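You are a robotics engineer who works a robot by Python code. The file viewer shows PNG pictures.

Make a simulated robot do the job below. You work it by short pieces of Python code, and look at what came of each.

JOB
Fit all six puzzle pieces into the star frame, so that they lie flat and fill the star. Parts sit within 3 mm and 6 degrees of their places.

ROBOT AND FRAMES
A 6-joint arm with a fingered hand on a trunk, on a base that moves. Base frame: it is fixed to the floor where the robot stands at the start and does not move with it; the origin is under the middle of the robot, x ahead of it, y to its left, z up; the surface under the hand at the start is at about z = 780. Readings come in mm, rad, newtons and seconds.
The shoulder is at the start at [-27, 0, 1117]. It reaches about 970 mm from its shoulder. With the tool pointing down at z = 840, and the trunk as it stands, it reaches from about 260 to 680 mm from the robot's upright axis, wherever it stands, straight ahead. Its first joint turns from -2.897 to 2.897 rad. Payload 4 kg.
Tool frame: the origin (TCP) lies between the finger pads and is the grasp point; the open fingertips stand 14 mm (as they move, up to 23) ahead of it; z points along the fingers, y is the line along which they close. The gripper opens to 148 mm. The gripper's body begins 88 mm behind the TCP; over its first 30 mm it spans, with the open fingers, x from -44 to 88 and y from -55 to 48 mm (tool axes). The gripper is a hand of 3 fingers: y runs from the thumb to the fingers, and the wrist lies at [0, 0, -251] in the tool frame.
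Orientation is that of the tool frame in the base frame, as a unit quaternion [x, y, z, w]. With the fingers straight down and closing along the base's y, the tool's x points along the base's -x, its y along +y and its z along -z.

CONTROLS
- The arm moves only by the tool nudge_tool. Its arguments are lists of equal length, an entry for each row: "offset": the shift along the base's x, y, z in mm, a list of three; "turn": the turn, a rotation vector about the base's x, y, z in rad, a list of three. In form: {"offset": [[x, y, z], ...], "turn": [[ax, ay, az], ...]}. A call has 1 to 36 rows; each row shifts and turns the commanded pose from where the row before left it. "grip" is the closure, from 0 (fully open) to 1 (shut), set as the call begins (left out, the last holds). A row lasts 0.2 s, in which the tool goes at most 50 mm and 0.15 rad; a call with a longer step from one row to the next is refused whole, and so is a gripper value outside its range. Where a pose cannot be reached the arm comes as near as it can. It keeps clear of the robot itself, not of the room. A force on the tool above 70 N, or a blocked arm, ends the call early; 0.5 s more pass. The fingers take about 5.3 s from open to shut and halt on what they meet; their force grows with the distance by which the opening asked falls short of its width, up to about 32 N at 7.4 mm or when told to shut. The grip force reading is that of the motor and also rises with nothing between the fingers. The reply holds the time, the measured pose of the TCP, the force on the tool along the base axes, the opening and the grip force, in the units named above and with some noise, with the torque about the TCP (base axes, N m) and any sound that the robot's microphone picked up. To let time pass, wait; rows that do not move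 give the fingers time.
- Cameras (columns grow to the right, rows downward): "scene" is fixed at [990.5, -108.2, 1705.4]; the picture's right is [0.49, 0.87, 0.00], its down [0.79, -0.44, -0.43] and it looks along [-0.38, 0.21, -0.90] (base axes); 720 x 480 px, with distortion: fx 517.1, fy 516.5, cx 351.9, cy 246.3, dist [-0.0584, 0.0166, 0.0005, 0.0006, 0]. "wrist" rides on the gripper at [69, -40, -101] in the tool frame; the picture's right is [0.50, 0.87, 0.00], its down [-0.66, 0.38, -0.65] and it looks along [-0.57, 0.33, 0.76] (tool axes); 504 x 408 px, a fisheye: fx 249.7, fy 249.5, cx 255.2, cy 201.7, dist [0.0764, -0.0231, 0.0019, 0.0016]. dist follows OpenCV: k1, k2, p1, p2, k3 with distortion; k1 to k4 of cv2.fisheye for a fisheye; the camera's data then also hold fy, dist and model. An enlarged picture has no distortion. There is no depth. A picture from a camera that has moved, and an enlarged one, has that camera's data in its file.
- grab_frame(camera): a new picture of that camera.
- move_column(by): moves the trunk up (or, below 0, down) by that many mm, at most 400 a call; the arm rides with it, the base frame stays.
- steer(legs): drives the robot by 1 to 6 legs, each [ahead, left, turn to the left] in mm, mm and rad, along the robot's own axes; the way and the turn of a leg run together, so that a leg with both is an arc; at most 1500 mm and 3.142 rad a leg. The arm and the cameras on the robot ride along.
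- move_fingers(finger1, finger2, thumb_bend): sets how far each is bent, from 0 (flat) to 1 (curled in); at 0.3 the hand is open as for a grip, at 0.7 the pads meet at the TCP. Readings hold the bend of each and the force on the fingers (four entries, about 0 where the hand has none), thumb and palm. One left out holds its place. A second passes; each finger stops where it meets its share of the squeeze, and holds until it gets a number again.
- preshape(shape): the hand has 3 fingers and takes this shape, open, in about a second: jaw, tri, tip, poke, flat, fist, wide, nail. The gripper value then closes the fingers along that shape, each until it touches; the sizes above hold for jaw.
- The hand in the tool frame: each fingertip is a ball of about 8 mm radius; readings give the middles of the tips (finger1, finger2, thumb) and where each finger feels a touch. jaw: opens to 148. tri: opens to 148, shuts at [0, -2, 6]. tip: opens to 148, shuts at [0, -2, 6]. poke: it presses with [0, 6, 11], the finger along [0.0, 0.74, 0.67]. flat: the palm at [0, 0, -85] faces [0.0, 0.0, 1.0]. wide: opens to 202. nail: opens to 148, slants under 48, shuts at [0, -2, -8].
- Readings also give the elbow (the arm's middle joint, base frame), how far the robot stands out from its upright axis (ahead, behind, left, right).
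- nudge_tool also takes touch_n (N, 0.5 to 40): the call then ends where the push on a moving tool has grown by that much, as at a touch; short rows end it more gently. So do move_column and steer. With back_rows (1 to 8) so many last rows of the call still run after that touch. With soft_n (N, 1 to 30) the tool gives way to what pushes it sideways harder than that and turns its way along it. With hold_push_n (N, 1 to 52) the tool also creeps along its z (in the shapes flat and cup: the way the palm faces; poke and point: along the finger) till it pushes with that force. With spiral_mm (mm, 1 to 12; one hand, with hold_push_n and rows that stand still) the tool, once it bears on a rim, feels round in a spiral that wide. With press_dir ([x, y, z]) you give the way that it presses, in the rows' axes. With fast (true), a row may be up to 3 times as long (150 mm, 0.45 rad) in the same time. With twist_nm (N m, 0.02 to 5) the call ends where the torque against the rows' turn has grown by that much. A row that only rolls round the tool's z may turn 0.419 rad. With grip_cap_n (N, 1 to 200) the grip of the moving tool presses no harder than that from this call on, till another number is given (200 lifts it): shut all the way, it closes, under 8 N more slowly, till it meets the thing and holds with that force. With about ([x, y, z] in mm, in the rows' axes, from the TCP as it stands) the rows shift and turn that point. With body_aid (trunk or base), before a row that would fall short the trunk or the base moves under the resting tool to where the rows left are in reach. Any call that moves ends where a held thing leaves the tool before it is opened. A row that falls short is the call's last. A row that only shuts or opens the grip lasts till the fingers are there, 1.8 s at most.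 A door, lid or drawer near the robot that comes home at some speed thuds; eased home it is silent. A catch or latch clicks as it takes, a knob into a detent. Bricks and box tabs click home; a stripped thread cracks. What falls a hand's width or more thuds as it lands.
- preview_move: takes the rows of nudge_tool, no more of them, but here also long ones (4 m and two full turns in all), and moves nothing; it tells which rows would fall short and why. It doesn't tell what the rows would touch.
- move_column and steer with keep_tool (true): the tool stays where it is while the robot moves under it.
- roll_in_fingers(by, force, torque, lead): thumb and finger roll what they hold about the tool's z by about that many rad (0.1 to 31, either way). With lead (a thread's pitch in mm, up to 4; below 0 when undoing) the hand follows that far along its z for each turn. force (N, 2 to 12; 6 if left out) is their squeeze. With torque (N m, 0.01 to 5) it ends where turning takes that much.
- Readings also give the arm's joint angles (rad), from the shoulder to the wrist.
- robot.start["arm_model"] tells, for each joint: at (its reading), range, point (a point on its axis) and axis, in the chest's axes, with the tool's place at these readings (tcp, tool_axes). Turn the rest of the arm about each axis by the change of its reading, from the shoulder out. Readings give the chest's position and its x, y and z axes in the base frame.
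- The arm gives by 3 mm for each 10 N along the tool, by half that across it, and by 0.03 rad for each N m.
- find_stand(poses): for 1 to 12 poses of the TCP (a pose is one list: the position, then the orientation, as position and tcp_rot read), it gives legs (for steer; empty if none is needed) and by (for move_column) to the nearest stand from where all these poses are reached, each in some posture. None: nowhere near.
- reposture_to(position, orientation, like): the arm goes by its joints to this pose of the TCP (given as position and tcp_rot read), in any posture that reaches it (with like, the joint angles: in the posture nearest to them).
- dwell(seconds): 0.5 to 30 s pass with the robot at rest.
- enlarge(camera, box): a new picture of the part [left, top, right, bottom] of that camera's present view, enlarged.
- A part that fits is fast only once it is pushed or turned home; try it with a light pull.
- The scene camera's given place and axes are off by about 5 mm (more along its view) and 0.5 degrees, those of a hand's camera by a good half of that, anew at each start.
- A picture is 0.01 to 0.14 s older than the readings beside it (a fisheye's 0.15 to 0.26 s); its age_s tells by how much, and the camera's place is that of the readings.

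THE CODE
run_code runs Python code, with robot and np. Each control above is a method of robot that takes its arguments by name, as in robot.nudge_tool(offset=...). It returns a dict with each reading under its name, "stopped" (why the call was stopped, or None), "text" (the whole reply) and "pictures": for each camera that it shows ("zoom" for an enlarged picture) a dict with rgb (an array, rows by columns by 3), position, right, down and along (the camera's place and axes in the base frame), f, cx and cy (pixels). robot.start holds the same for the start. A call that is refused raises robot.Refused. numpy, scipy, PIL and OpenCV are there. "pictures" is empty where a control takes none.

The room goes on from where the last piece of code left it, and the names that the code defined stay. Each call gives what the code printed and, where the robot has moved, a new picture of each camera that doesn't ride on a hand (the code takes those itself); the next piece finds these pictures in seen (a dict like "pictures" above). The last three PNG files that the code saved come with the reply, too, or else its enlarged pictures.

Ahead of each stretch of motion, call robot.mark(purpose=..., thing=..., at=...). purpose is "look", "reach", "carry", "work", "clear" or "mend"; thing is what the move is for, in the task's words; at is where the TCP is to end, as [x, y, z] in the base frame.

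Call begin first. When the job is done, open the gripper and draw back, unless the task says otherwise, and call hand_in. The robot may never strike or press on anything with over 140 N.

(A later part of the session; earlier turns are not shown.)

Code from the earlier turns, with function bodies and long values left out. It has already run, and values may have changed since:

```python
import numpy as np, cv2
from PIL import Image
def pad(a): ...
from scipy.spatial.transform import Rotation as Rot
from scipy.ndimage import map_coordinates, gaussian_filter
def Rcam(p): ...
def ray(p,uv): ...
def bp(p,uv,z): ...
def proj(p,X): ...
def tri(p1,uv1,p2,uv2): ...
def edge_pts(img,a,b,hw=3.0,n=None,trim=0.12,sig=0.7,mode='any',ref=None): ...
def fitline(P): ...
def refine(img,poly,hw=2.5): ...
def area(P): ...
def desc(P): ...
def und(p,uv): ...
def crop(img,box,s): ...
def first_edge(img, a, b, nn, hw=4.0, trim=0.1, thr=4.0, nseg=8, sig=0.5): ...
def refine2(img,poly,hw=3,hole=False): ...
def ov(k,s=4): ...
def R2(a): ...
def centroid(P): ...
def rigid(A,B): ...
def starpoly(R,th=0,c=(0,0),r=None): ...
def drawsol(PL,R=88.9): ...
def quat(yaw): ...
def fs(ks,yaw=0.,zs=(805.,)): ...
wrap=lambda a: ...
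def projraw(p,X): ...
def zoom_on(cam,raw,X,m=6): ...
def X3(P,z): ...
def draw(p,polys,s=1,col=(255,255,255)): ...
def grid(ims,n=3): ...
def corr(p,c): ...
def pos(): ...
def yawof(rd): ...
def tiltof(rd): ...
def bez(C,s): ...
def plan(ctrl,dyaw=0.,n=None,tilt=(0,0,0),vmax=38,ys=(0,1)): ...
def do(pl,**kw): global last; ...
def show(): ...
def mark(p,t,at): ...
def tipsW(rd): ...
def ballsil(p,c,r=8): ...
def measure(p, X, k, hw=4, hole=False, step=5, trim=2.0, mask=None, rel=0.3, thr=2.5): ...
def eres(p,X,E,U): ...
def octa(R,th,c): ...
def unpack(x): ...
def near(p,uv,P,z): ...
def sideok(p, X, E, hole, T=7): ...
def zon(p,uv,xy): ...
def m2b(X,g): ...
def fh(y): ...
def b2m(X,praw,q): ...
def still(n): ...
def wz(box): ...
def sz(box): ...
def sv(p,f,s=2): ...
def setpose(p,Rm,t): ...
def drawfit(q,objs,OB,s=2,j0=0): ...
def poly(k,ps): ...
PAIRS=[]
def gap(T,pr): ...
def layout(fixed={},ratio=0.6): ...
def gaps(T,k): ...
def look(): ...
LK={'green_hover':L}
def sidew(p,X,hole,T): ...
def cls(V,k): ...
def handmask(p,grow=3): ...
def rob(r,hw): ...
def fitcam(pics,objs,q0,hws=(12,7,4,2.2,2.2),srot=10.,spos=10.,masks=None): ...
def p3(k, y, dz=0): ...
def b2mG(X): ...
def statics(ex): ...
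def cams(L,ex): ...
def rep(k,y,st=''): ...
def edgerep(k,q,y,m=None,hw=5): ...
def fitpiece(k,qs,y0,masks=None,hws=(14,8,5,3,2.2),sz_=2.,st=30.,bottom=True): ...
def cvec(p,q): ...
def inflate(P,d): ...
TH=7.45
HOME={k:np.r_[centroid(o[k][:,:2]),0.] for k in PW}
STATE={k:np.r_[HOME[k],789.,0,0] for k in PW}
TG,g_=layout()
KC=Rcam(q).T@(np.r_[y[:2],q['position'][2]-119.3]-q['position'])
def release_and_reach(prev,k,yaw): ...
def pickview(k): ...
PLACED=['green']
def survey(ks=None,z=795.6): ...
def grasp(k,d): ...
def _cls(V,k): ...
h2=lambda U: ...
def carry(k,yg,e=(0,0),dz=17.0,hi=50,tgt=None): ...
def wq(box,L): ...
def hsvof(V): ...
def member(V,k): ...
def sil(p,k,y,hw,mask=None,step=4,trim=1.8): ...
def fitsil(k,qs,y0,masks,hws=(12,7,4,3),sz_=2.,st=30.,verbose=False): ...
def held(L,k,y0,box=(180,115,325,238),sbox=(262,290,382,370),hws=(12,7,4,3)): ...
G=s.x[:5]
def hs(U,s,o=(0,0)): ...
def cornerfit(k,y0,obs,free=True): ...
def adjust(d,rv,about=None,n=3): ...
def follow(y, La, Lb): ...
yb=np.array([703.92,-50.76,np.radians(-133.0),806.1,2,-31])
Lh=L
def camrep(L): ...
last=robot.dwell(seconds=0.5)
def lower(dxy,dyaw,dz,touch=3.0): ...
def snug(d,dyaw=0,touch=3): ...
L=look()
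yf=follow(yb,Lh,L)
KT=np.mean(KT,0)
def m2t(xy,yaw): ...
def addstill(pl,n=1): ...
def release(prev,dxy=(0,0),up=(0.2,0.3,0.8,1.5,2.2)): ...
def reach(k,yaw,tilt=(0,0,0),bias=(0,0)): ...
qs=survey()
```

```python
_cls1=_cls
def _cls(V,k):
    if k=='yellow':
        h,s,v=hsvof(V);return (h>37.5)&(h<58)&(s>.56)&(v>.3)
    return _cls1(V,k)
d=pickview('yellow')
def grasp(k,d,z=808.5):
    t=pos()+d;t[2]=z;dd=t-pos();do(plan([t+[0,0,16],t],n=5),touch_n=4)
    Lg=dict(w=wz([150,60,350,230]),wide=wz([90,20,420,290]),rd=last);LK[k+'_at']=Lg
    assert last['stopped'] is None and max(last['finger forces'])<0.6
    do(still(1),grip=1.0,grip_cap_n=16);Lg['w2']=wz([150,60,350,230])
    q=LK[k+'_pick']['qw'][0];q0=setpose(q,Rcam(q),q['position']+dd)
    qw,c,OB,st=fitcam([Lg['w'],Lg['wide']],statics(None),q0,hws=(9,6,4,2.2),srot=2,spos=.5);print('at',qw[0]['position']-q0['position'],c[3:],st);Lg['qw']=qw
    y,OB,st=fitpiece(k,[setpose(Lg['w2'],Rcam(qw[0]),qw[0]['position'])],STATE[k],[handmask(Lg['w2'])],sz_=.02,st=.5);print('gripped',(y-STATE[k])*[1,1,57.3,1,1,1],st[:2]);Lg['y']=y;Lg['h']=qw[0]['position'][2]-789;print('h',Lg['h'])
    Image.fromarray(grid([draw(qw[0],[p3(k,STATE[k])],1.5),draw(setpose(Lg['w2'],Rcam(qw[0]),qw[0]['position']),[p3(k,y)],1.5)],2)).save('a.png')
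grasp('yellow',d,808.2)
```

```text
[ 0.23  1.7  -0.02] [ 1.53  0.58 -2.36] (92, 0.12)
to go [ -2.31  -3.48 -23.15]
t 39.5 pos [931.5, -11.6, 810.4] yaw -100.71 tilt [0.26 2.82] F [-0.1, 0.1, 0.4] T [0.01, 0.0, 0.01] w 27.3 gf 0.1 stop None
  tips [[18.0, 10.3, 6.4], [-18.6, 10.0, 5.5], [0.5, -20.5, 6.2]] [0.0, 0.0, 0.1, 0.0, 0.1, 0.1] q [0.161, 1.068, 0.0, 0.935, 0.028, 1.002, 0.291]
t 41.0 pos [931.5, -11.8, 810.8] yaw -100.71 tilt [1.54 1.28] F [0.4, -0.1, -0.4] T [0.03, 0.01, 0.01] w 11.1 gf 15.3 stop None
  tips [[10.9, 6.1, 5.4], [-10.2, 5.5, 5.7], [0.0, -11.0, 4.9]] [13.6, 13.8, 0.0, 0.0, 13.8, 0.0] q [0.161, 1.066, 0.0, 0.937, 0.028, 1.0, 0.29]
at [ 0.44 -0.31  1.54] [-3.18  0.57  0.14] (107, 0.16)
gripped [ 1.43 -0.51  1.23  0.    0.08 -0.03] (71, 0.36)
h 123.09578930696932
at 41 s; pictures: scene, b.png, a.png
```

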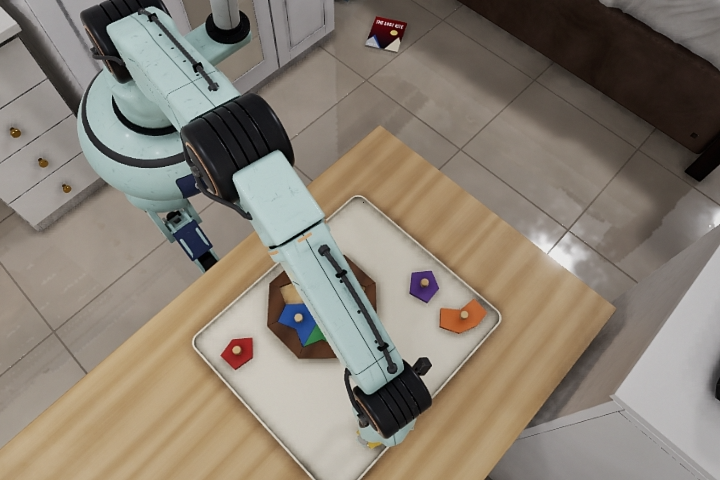

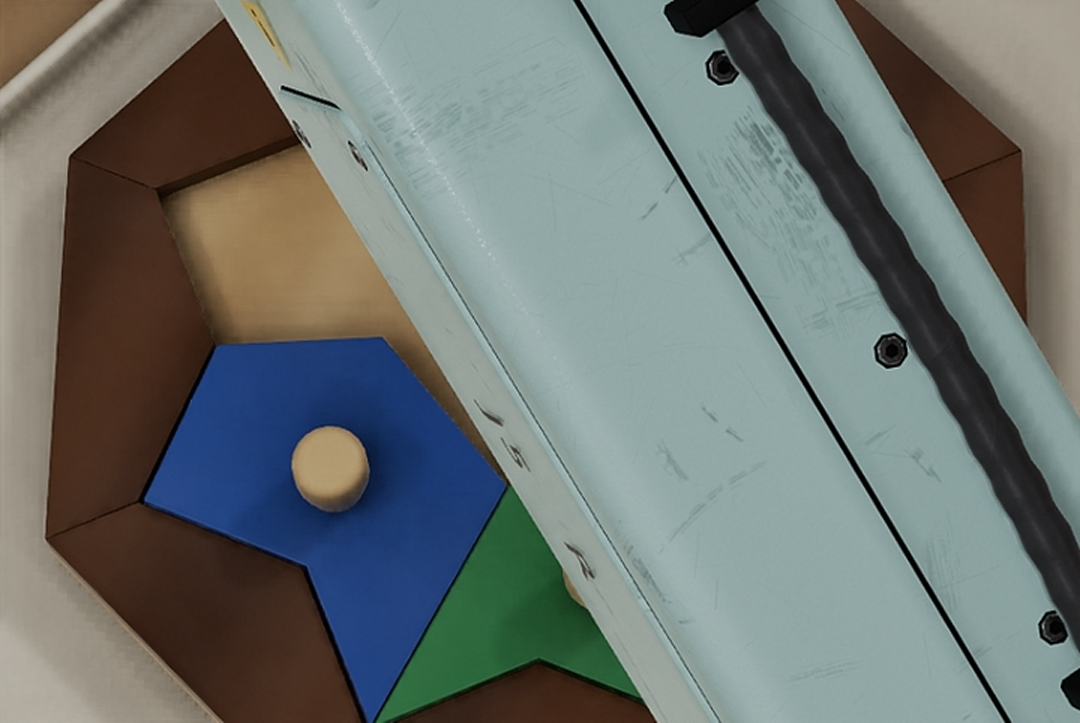

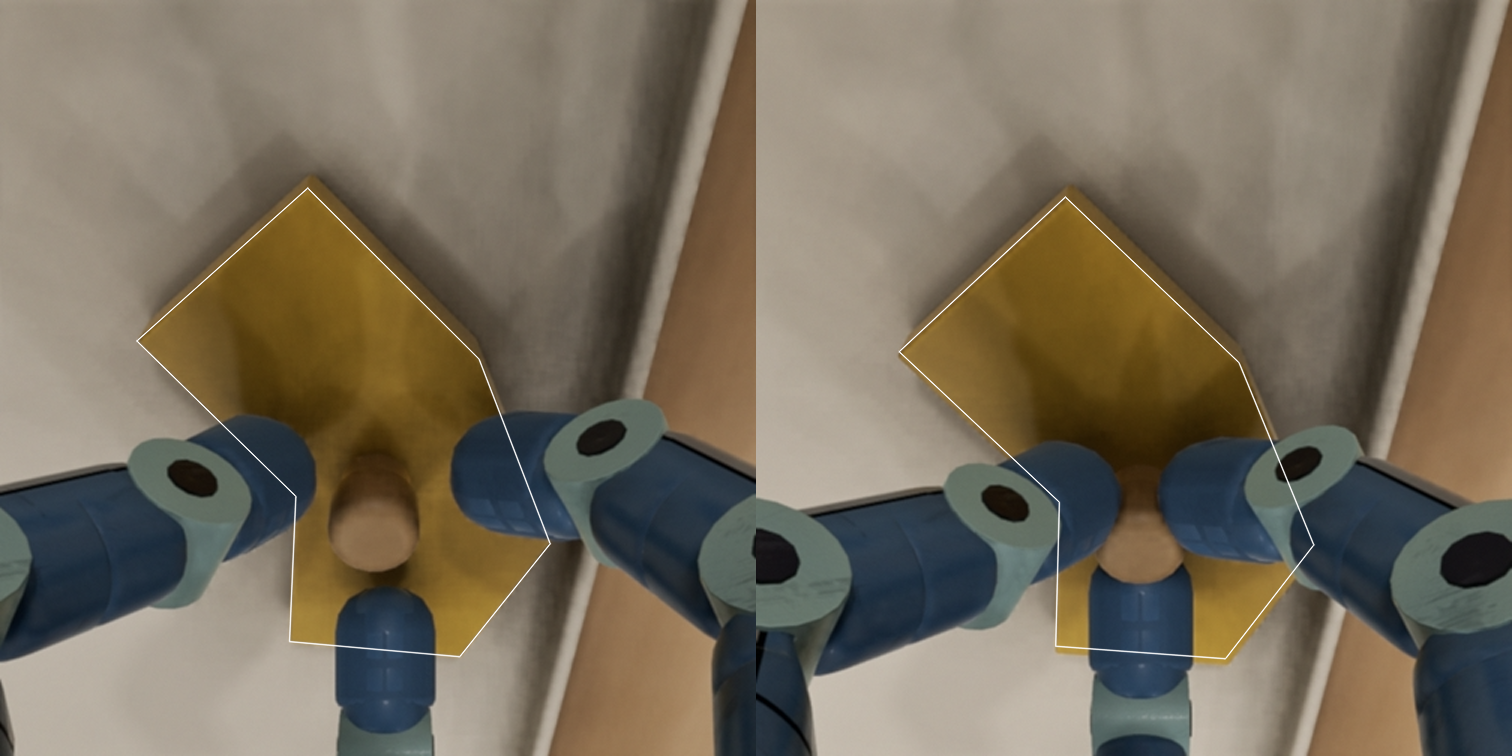

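```python
print(last['touch'])
assert max(t[2]-f[2] for t,f in zip(last['touch'],last['fingertips']))<3
TG,g_=layout({k:STATE[k][:3] for k in PLACED});print(g_);gaps(TG,'yellow')
yg=LK['yellow_at']['y']+[0.2,-0.4,0,0,0,0]
carry('yellow',yg,(0,0),dz=17.5)
L=look();LK['yellow_hover']=L;cams(L,'yellow');camrep(L);zt=L['qw'][0]['position'][2]-122.5;print(zt)
R_=held(L,'yellow',np.r_[TG['yellow'],zt,0,0],box=(165,85,335,240),sbox=(245,255,365,335))
sv(L['zz'],'c',3)
```

```text
[[5.7, 2.9, 6.3], [-6.0, 3.2, 6.2], [0.2, -6.4, 5.0]]
0.9762391936284308
    0 frame [0.61 0.73]    1 frame [0.54 0.58]    2 blue [1.06 1.01]    3 purple [1.07 0.84]    4 red [0.96 1.01]    5 frame [0.58 0.54]    6 frame [0.61 0.51]
every row is in reach 14
knob clearance 18.8
t 44.1 pos [649.0, -13.8, 825.7] yaw -120.15 tilt [-2.99  5.2 ] F [0.3, -0.5, 0.6] T [0.02, 0.01, 0.01] w 11.1 gf 16.1 stop None
  tips [[10.2, 6.1, 4.6], [-10.8, 5.7, 6.1], [0.0, -11.0, 4.9]] [13.5, 14.2, 0.0, 0.0, 14.8, 0.0] q [0.077, 0.503, 0.0, 2.187, 0.028, 0.316, 0.703]
wrist [-0.47 -0.92  1.1 ] [-1.02 -3.23  1.31] (320, 0.15)
scene [-0.    0.   -0.01 -0.1   0.03  0.16] (728, 0.19)
0 16 [(11, 12, -0.3)]
0 8 [(3, 38, -0.0), (4, 26, -0.0), (5, 16, -0.0), (6, 4, -0.1)]
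0 6 [(1, 13, 1.2), (2, 10, 1.8), (5, 5, -1.4)]
1 16 [(0, 4, 0.1), (1, 1, -0.1), (3, 20, -0.0), (4, 24, 0.1), (12, 5, 2.0), (14, 2, 1.8)]
1 8 [(2, 2, -0.6), (3, 36, 0.1), (4, 12, -0.1), (5, 9, -0.1), (6, 6, -0.3), (7, 20, -0.3)]
1 5 [(0, 4, -0.3), (1, 3, -0.6), (2, 6, -0.0), (4, 4, 0.1)]
1 6 [(1, 3, -0.2), (3, 14, -0.5), (5, 7, 0.7)]
1 6 [(1, 6, 0.5), (2, 4, 0.8), (4, 1, -0.9), (5, 3, -0.5)]
806.6400321610798
    [(0, 0, 't', 4, 2.6), (0, 1, 't', 3, -0.9), (0, 2, 't', 19, 0.4), (0, 3, 'b', 2, 0.9), (0, 4, 'b', 20, -0.5), (0, 5, 'b', 30, 0.0), (1, 2, 'b', 3, -1.7), (1, 3, 'b', 20, 1.0)]
yellow xy [650.19 -15.89] yaw -18.86 z 807.08 tilt [ 0.29 -1.35] | to go [2.06 0.96] 0.45 deg [0.07 0.09 0.13 0.18 2.75 2.88]
    [(0, 0, 't', 4, 0.1), (0, 1, 't', 5, -0.6), (0, 2, 't', 16, 0.0), (0, 4, 'b', 16, -0.4), (0, 5, 'b', 37, -0.3), (1, 2, 'b', 24, -0.4), (1, 3, 'b', 17, 0.9)]
yellow xy [651.16 -12.76] yaw -20.04 z 815.45 tilt [144.31  51.05] | to go [ 1.09 -2.17] 1.63 deg [0.09 0.15 0.11 0.33 6.22 7.85]
at 44 s; pictures: scene, a.png, b.png, c.png
```

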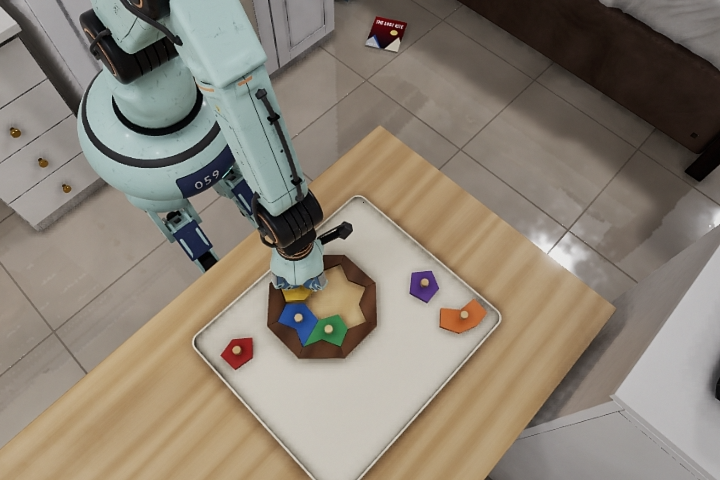

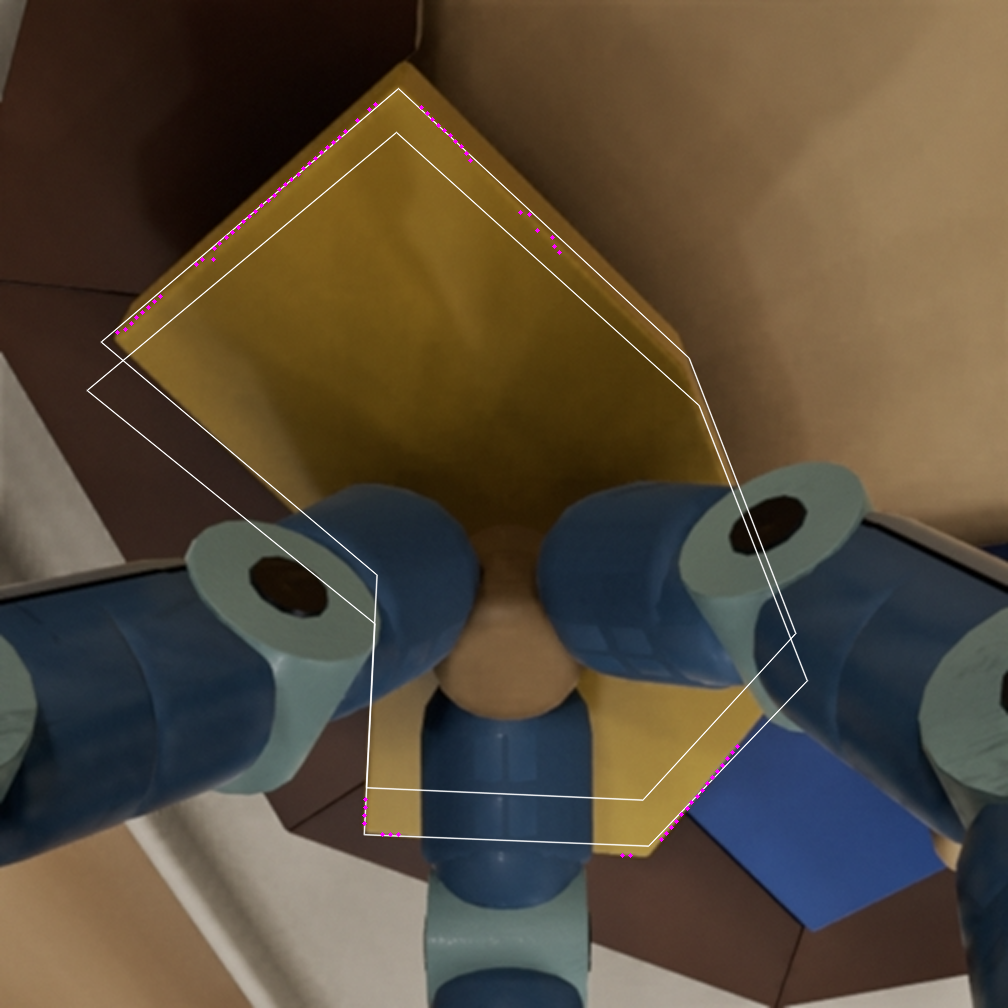

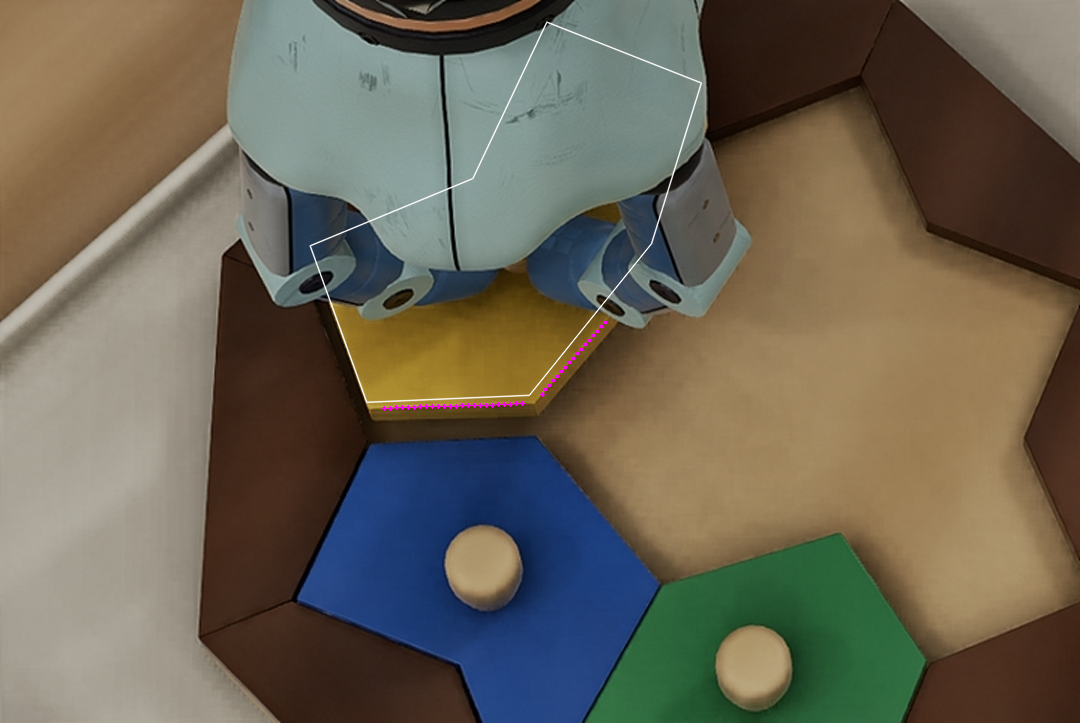

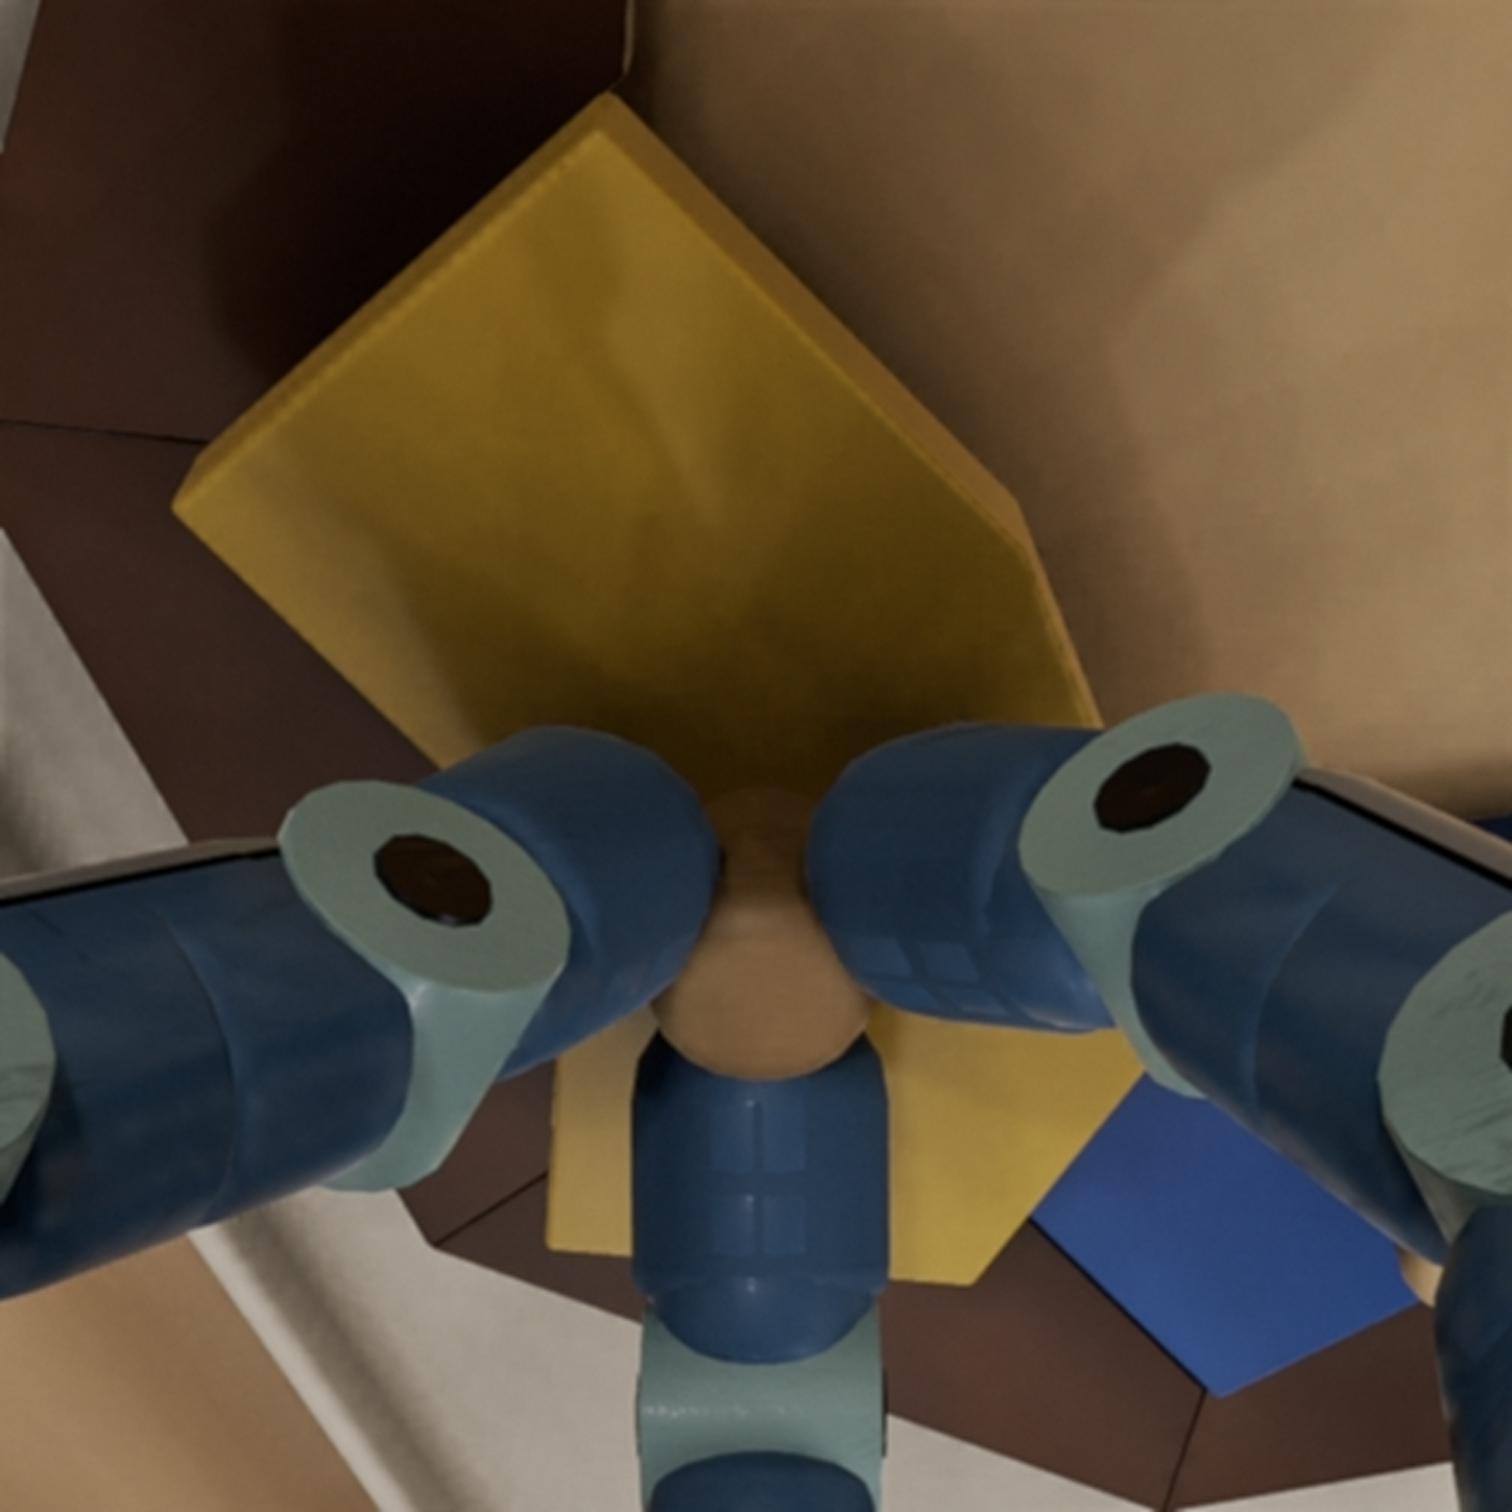

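```python
def loose(V,k):
    h,s,v=hsvof(V);lo,hi,sm={'red':(-25,9,.35),'orange':(10,28,.45),'yellow':(36,60,.45),'green':(100,170,.25),'blue':(212,240,.35),'purple':(245,300,.25)}[k]
    return ((h-lo)%360<hi-lo)&(s>sm)
def sil(p,k,y,hw,mask=None,step=4,trim=1.8,seated=False):
    img=p['rgb'].astype(np.float32);H,Wd=img.shape[:2];Xt=p3(k,y);Xb=p3(k,y,-TH);wd=sidew(p,Xt,False,TH);N=len(Xt);out=[];off=np.arange(-hw-1.5,hw+1.51,.25)
    samp=lambda P:np.stack([map_coordinates(img[...,c],[P[...,1],P[...,0]],order=1,mode='nearest') for c in range(3)],-1)
    for i in range(N):
        if 0.3<wd[i]<4.5:continue
        dz=-TH if wd[i]>0.3 else 0;X=Xb if dz else Xt;A,Bq=X[i],X[(i+1)%N];T=(Bq-A)/np.linalg.norm(Bq-A)
        a,b,o_=proj(p,[A+trim*T,Bq-trim*T,A+trim*T+np.array([T[1],-T[0],0])*.1]);Ln=np.linalg.norm(b-a);t=(b-a)/Ln;nn=np.array([t[1],-t[0]]);nn*=np.sign(nn@(o_-a))
        C=a+np.arange(step/2,Ln,step)[:,None]*t;m=hw+5;C=C[(C[:,0]>m)&(C[:,0]<Wd-m)&(C[:,1]>m)&(C[:,1]<H-m)]
        if mask is not None and len(C):C=C[mask[C[:,1].astype(int),C[:,0].astype(int)]==0]
        if len(C):C=C[loose(samp(C-nn*(max(wd[i],0)+hw+2)),k)]
        if not len(C):continue
        V=samp(C[:,None,None]+np.arange(-2,3)[None,:,None,None]*t+off[None,None,:,None]*nn).mean(1)
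        Gd=np.linalg.norm(np.gradient(gaussian_filter(V,(0,2,0),mode='nearest'),axis=1),axis=2);U=[]
        for c,g in zip(C,Gd):
            j=6+np.argmax(g[6:-6])
            if g[j]<g[j-1] or g[j]<g[j+1] or g[j]<.5:continue
            U.append(c+(off[j]+.125*(g[j-1]-g[j+1])/(g[j-1]-2*g[j]+g[j+1]-1e-9))*nn)
        if len(U)>=3:out.append((i,dz,np.array(U)))
    return out
def manual(k,L,y0,top,bot=(),stop=(),sbot=(),sw=3,ssc=1.5):
    zz,ss=L['zz'],L['ss'];ob=[(q,hs(U,s),dz) for q,U,s,dz in ((zz,top,sw,0),(zz,bot,sw,-TH),(ss,stop,ssc,0),(ss,sbot,ssc,-TH)) if len(U)]
    for fr_ in (False,True):
        y,r_=cornerfit(k,y0,ob,fr_);rep(k,y,np.round(r_,1) if fr_ else '')
    return fine(k,L,y)
def fine(k,L,y,hws=(3,2.5,2)):
    zz,ss=L['zz'],L['ss']
    y,OB,sd=fitsil(k,[zz,ss],y,[handmask(zz),None],hws=hws,sz_=2,st=20,verbose=True);rep(k,y,sd)
    ob=[(p3(k,y),0,0),(p3(k,y,-TH),0,0)];Image.fromarray(drawfit(zz,ob,OB)).save('a.png');Image.fromarray(drawfit(ss,ob[:1],OB,j0=1,s=1.5)).save('b.png');return y
y=manual('yellow',L,R_[0],[(600,127),(170,508),(548,1248),(973,1286),(1021,546)],[(610,90),(1015,498)],[(368,409),(533,403)],[(371,420),(537,415)])
```

```text
yellow xy [651.07 -13.39] yaw -19.04 z 809.05 tilt [ 0.29 -1.35] | to go [ 1.18 -1.54] 0.64 deg 
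yellow xy [651.09 -13.32] yaw -19.14 z 809.17 tilt [4.98 5.72] | to go [ 1.16 -1.6 ] 0.73 deg [-1.2 -0.6  0.3  0.8  3.1 -0.5  2.9 -2.2  2.5 -0.2 -1.2 -0.9  1.4 -1.2 -2.6 -1.9 -2.6 -1.2 -1.9 -1.5 -3.4 -1.4]
    [(0, 0, 't', 12, -0.2), (0, 1, 't', 5, -0.1), (0, 2, 't', 19, -0.0), (0, 4, 'b', 43, 0.1), (0, 5, 'b', 41, -0.0), (0, 6, 't', 26, -0.0), (1, 2, 'b', 21, -0.1), (1, 3, 'b', 18, -0.6)]
yellow xy [650.56 -13.42] yaw -19.82 z 809.30 tilt [-1.94  4.48] | to go [ 1.69 -1.51] 1.41 deg [0.06 0.08 0.11 0.2  5.2  5.91]
at 44 s; pictures: a.png, b.png
```

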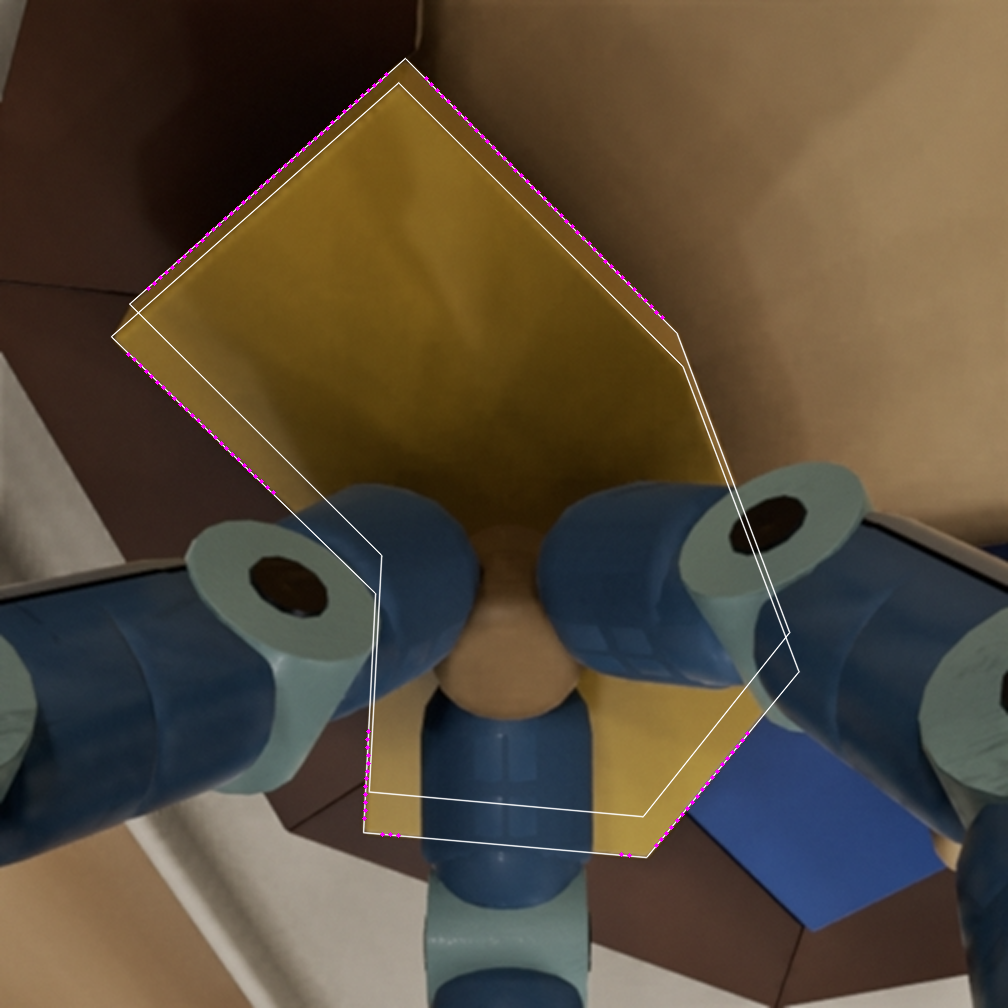

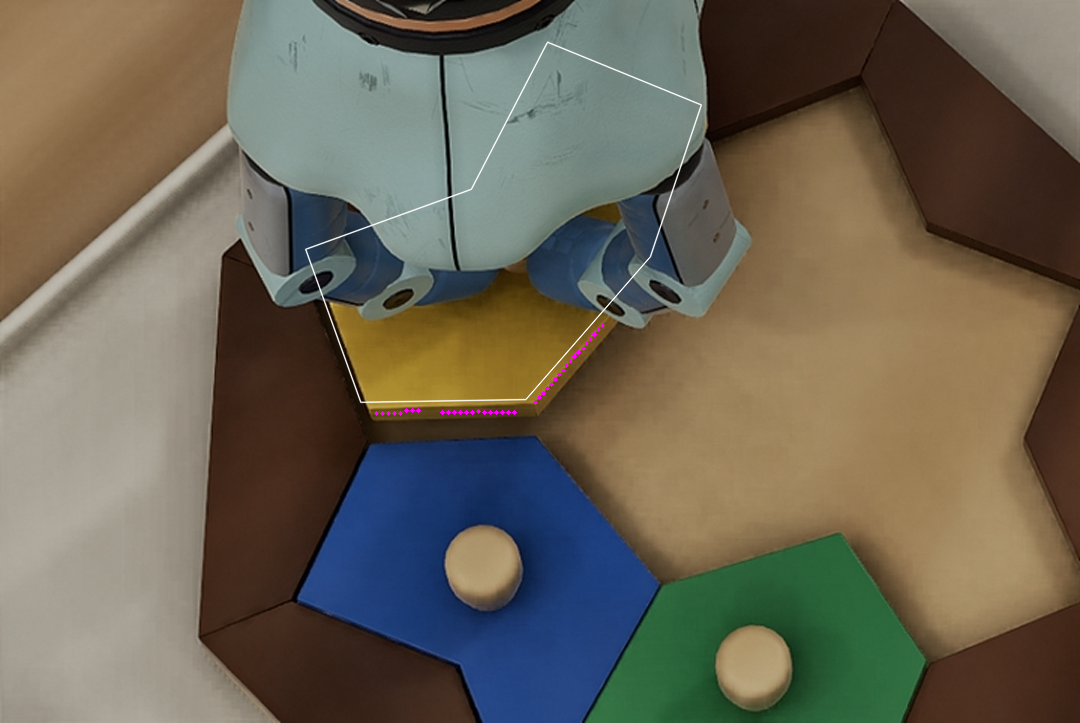

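```python
yy,_,_=fitsil('yellow',[L['zz']],y,[handmask(L['zz'])],hws=(3,2),sz_=3,st=20);Lh=L;rep('yellow',yy)
last=robot.dwell(seconds=0.5);show()
def relook(k,name,box,sbox):
    L=look();LK[name]=L;cams(L,k);L['zz']=wq(list(box),L);L['ss']=setpose(sz(list(sbox)),Rcam(L['qs'][0]),L['qs'][0]['position']);return L
BOX=((165,85,335,240),(245,255,365,335))
L=relook('yellow','yellow_h2',*BOX);yf=follow(yy,Lh,L);rep('yellow',yf);y=fine('yellow',L,yf,hws=(4,3,2))
for k in PLACED:
    yk,OB,st=fitpiece(k,[L['qw'][0],L['qw'][1],L['qs'][0]],STATE[k],[*L['mk'],None],hws=(4,3,2.2),sz_=3,st=.5);rep(k,yk,st)
```

```text
yellow xy [650.6  -13.42] yaw -19.76 z 809.21 tilt [-3.26  7.24] | to go [ 1.65 -1.51] 1.35 deg 
t 44.6 pos [649.1, -13.8, 825.9] yaw -120.15 tilt [-1.99  3.47] F [0.3, 0.5, 0.2] T [0.05, -0.02, 0.07] w 11.1 gf 16.5 stop None
  tips [[10.2, 6.1, 4.6], [-10.8, 5.7, 6.1], [0.0, -11.0, 4.9]] [13.5, 14.1, 0.0, 0.1, 14.8, 0.0] q [0.077, 0.503, 0.0, 2.189, 0.03, 0.316, 0.702]
wrist [ 0.64  0.28 -2.15] [-1.73 -5.4  -2.78] (349, 0.19)
scene [-0.    0.   -0.01 -0.1   0.03  0.16] (728, 0.19)
yellow xy [651.41 -12.36] yaw -19.65 z 806.21 tilt [-3.51 11.01] | to go [ 0.84 -2.57] 1.24 deg 
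    [(0, 0, 't', 12, 0.1), (0, 1, 't', 5, -0.0), (0, 2, 't', 19, 0.0), (0, 4, 'b', 43, 0.1), (0, 5, 'b', 41, 0.1), (0, 6, 't', 26, 0.1), (1, 1, 't', 17, 0.4), (1, 2, 'b', 24, -0.3), (1, 3, 'b', 19, 0.3)]
yellow xy [651.4  -12.39] yaw -19.65 z 806.14 tilt [-4.39 11.21] | to go [ 0.85 -2.54] 1.24 deg [0.06 0.07 0.11 0.19 5.13 5.94]
green xy [754.49 -12.52] yaw 62.78 z 795.70 tilt [0.01 0.02] | to go [0.02 0.01] -0.09 deg (214, 0.1, array([0.04, 0.04, 0.  , 0.09, 0.5 , 0.5 ]))
blue xy [709.62 -50.42] yaw -131.34 z 796.02 tilt [-0.09 -0.05] | to go [-0.17  0.02] -0.05 deg (185, 0.22, array([0.06, 0.04, 0.  , 0.09, 0.5 , 0.5 ]))
at 45 s; pictures: scene, a.png, b.png
```

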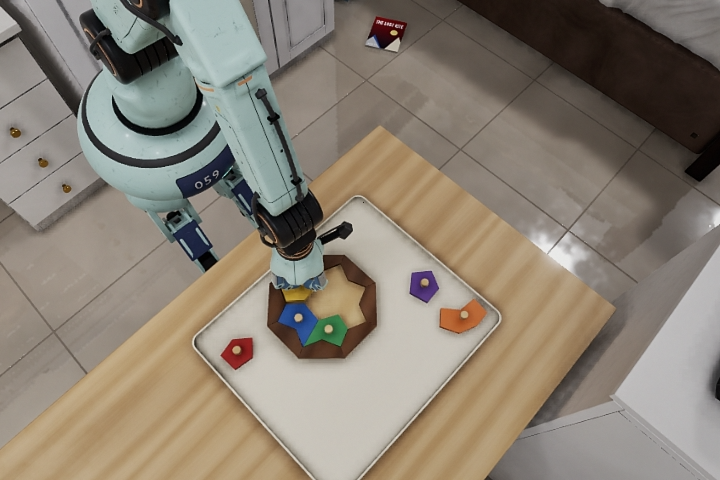

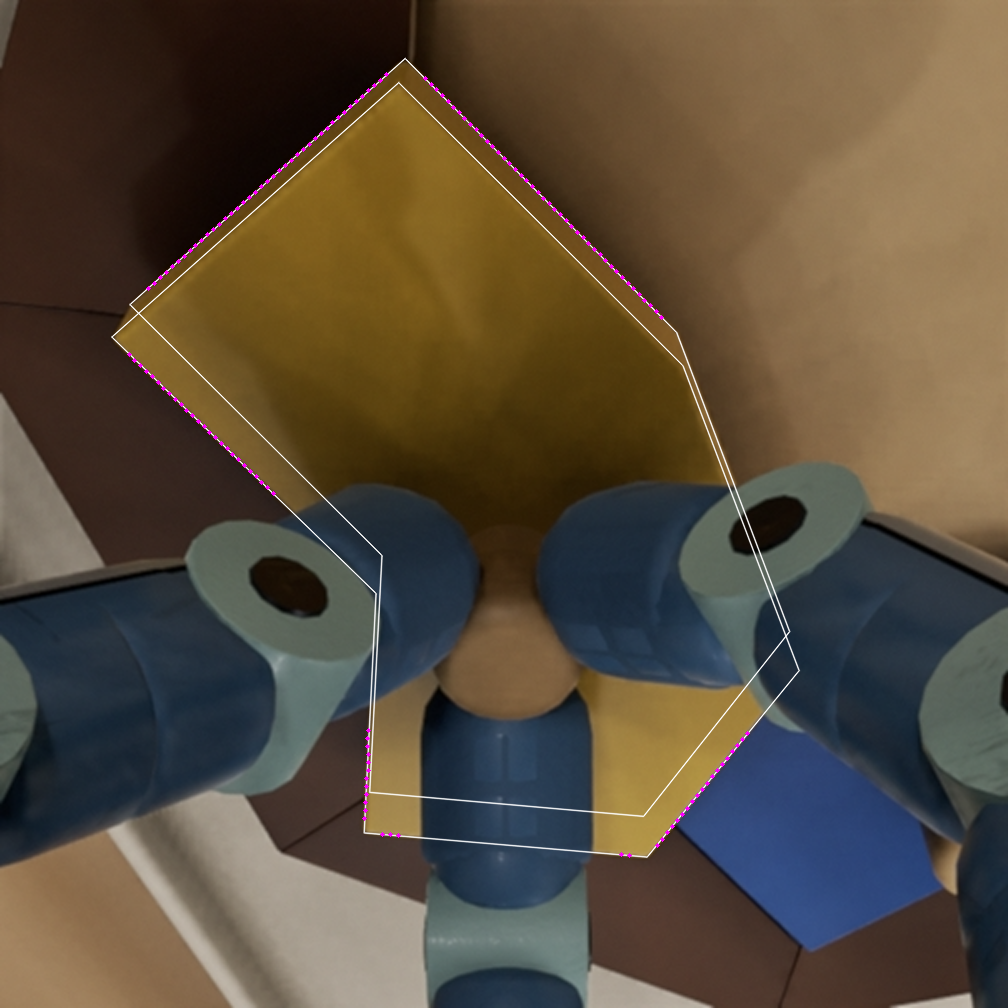

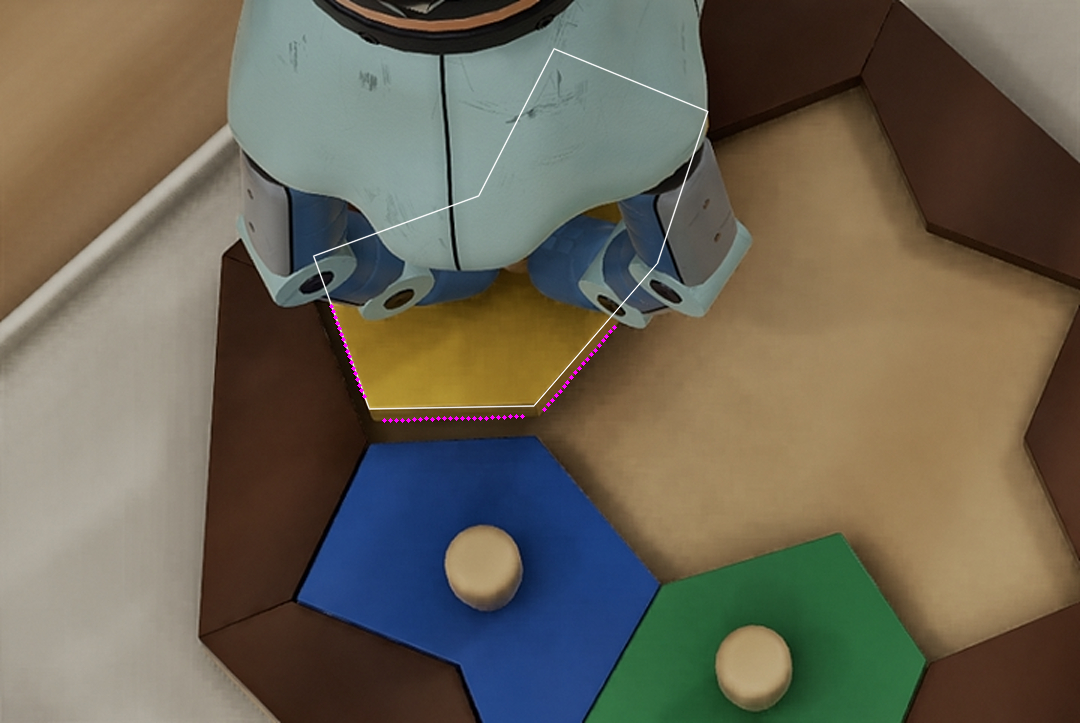

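```python
from scipy.optimize import linprog
def bestpose(k,lim=0.5):
    T={j:STATE[j][:3] for j in PLACED};prs=[p for p in PAIRS if p[0]==k and (p[2]=='frame' or p[2] in PLACED)]
    g=lambda d:np.concatenate([gap({**T,k:TG[k]+np.array(d)*[1,1,.02]},p) for p in prs]);g0=g([0,0,0]);J=np.array([g(e*.1)-g0 for e in np.eye(3)]).T*10
    r=linprog([0,0,0,-1],A_ub=np.c_[-J,np.ones(len(g0))],b_ub=g0,bounds=[(-lim,lim)]*3+[(None,None)]);print('best',r.x);return TG[k]+r.x[:3]*[1,1,.02]
def adjust(d,rv,about=None):
    fz=[.5,.5,0,0];kw={} if about is None else dict(about=[float(a) for a in about])
    return do(dict(offset=[(np.array(d)*a).tolist() for a in fz],turn=[(np.array(rv)*a).tolist() for a in fz]),**kw)
def clear(k,y):gaps({**{j:STATE[j][:3] for j in PLACED},k:np.r_[centroid(p3(k,y,-TH)[:,:2]),y[2]]},k)
bp_=bestpose('yellow');e=bp_-y[:3];adjust([e[0],e[1],-1.5],[0,0,e[2]])
Lh=L;yy=y;L=relook('yellow','yellow_h3',*BOX);y=fine('yellow',L,follow(yy,Lh,L));clear('yellow',y);print((bp_-y[:3])*[1,1,57.3])
```

```text
best [0.41 0.13 0.06 0.71]
t 45.5 pos [650.6, -18.6, 825.1] yaw -118.82 tilt [-2.04  3.44] F [0.1, -0.4, 0.5] T [0.01, 0.02, 0.01] w 11.1 gf 15.9 stop None
  tips [[10.2, 6.1, 4.6], [-10.8, 5.7, 6.1], [0.0, -11.0, 4.9]] [13.5, 14.2, 0.0, 0.1, 14.8, 0.1] q [0.086, 0.504, 0.0, 2.185, 0.033, 0.316, 0.667]
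wrist [ 0.84 -0.46 -1.25] [ 0.37  0.2  -0.62] (302, 0.13)
scene [-0.    0.   -0.01 -0.11 -0.04 -0.33] (701, 0.21)
    [(0, 0, 't', 12, 0.3), (0, 1, 't', 5, 0.0), (0, 2, 't', 19, -0.0), (0, 4, 'b', 43, -0.0), (0, 5, 'b', 42, -0.0), (0, 6, 't', 26, 0.0), (1, 2, 'b', 24, 0.0), (1, 3, 'b', 19, 0.4)]
yellow xy [653.06 -15.68] yaw -18.40 z 805.33 tilt [-1.59  4.57] | to go [-0.81  0.76] -0.01 deg [0.06 0.08 0.11 0.2  5.22 5.86]
    0 frame [1.47 1.59]    1 frame [-0.14 -0.1 ]    2 blue [ 0.02 -0.02]    5 frame [1.66 1.62]    6 frame [0.72 0.63]
[-0.4   0.89  0.05]
at 46 s; pictures: scene, a.png, b.png
```

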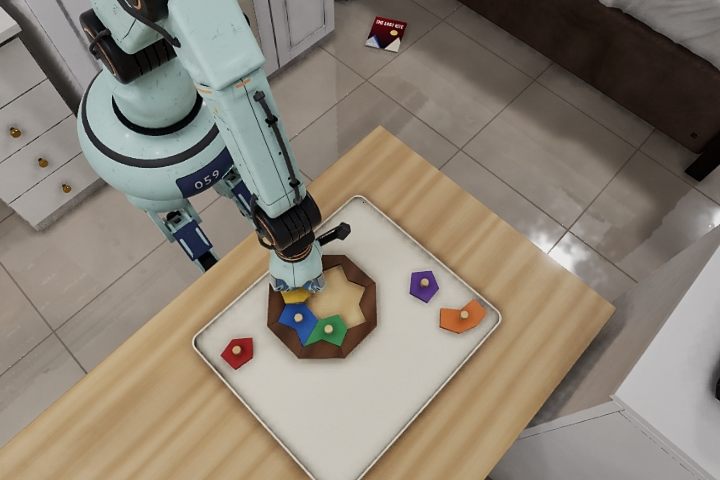

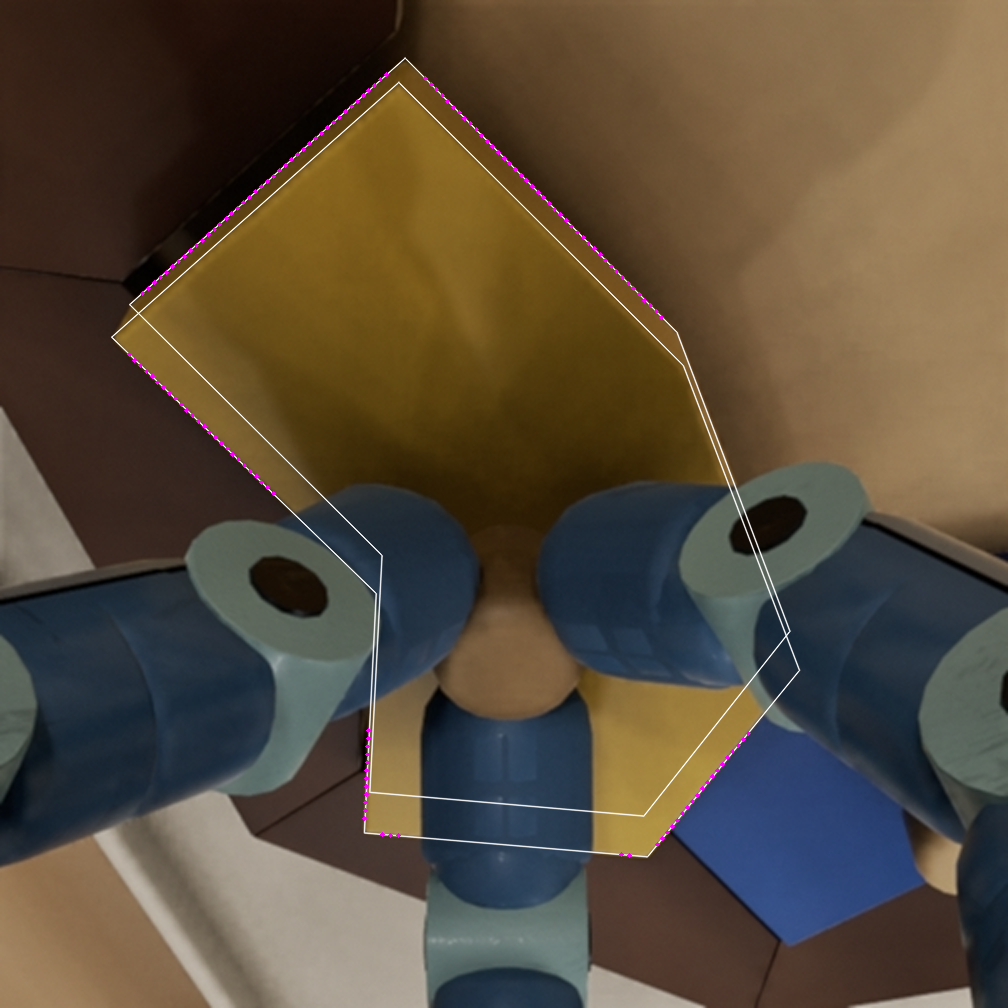

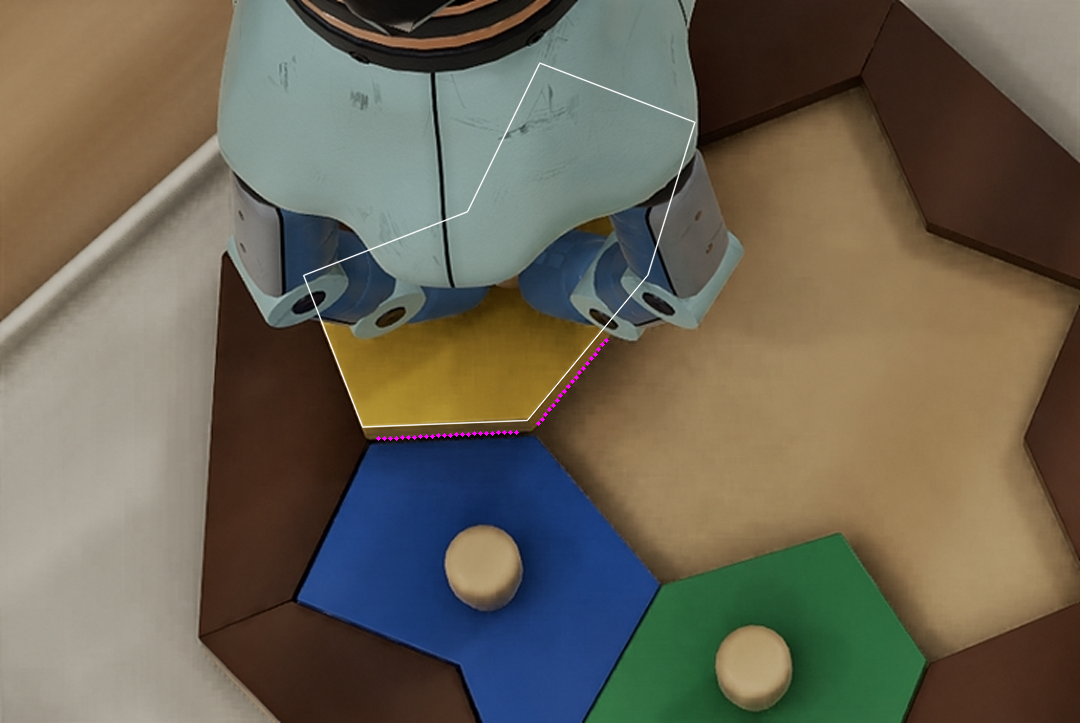

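```python
lower([-0.45,0.5],0,10.3)
Lh=L;yy=y;L=relook('yellow','yellow_down',*BOX);y=follow(yy,Lh,L);rep('yellow',y);clear('yellow',y)
sv(L['zz'],'a');sv(L['ss'],'b',1.5)
```

```text
t 47.1 pos [650.2, -16.2, 814.5] yaw -118.82 tilt [-2.04  3.44] F [0.0, -0.1, 1.1] T [-0.04, 0.01, -0.01] w 11.1 gf 16.0 stop None
  tips [[10.2, 6.1, 4.6], [-11.5, 5.6, 6.0], [0.0, -11.0, 4.9]] [13.7, 14.6, 0.0, 0.0, 15.5, 0.1] q [0.082, 0.529, 0.0, 2.183, 0.035, 0.293, 0.668]
wrist [ 1.13  0.23 -1.8 ] [-1.84 -7.3  -3.63] (301, 0.25)
scene [-0.    0.   -0.01 -0.11 -0.02 -0.15] (718, 0.21)
yellow xy [651.74 -14.69] yaw -18.35 z 795.96 tilt [-3.29 13.5 ] | to go [ 0.51 -0.24] -0.06 deg 
    0 frame [-0.02  0.14]    1 frame [0.68 0.75]    2 blue [1.67 1.66]    5 frame [-0. -0.]    6 frame [0.22 0.16]
at 47 s; pictures: scene, a.png, b.png
```

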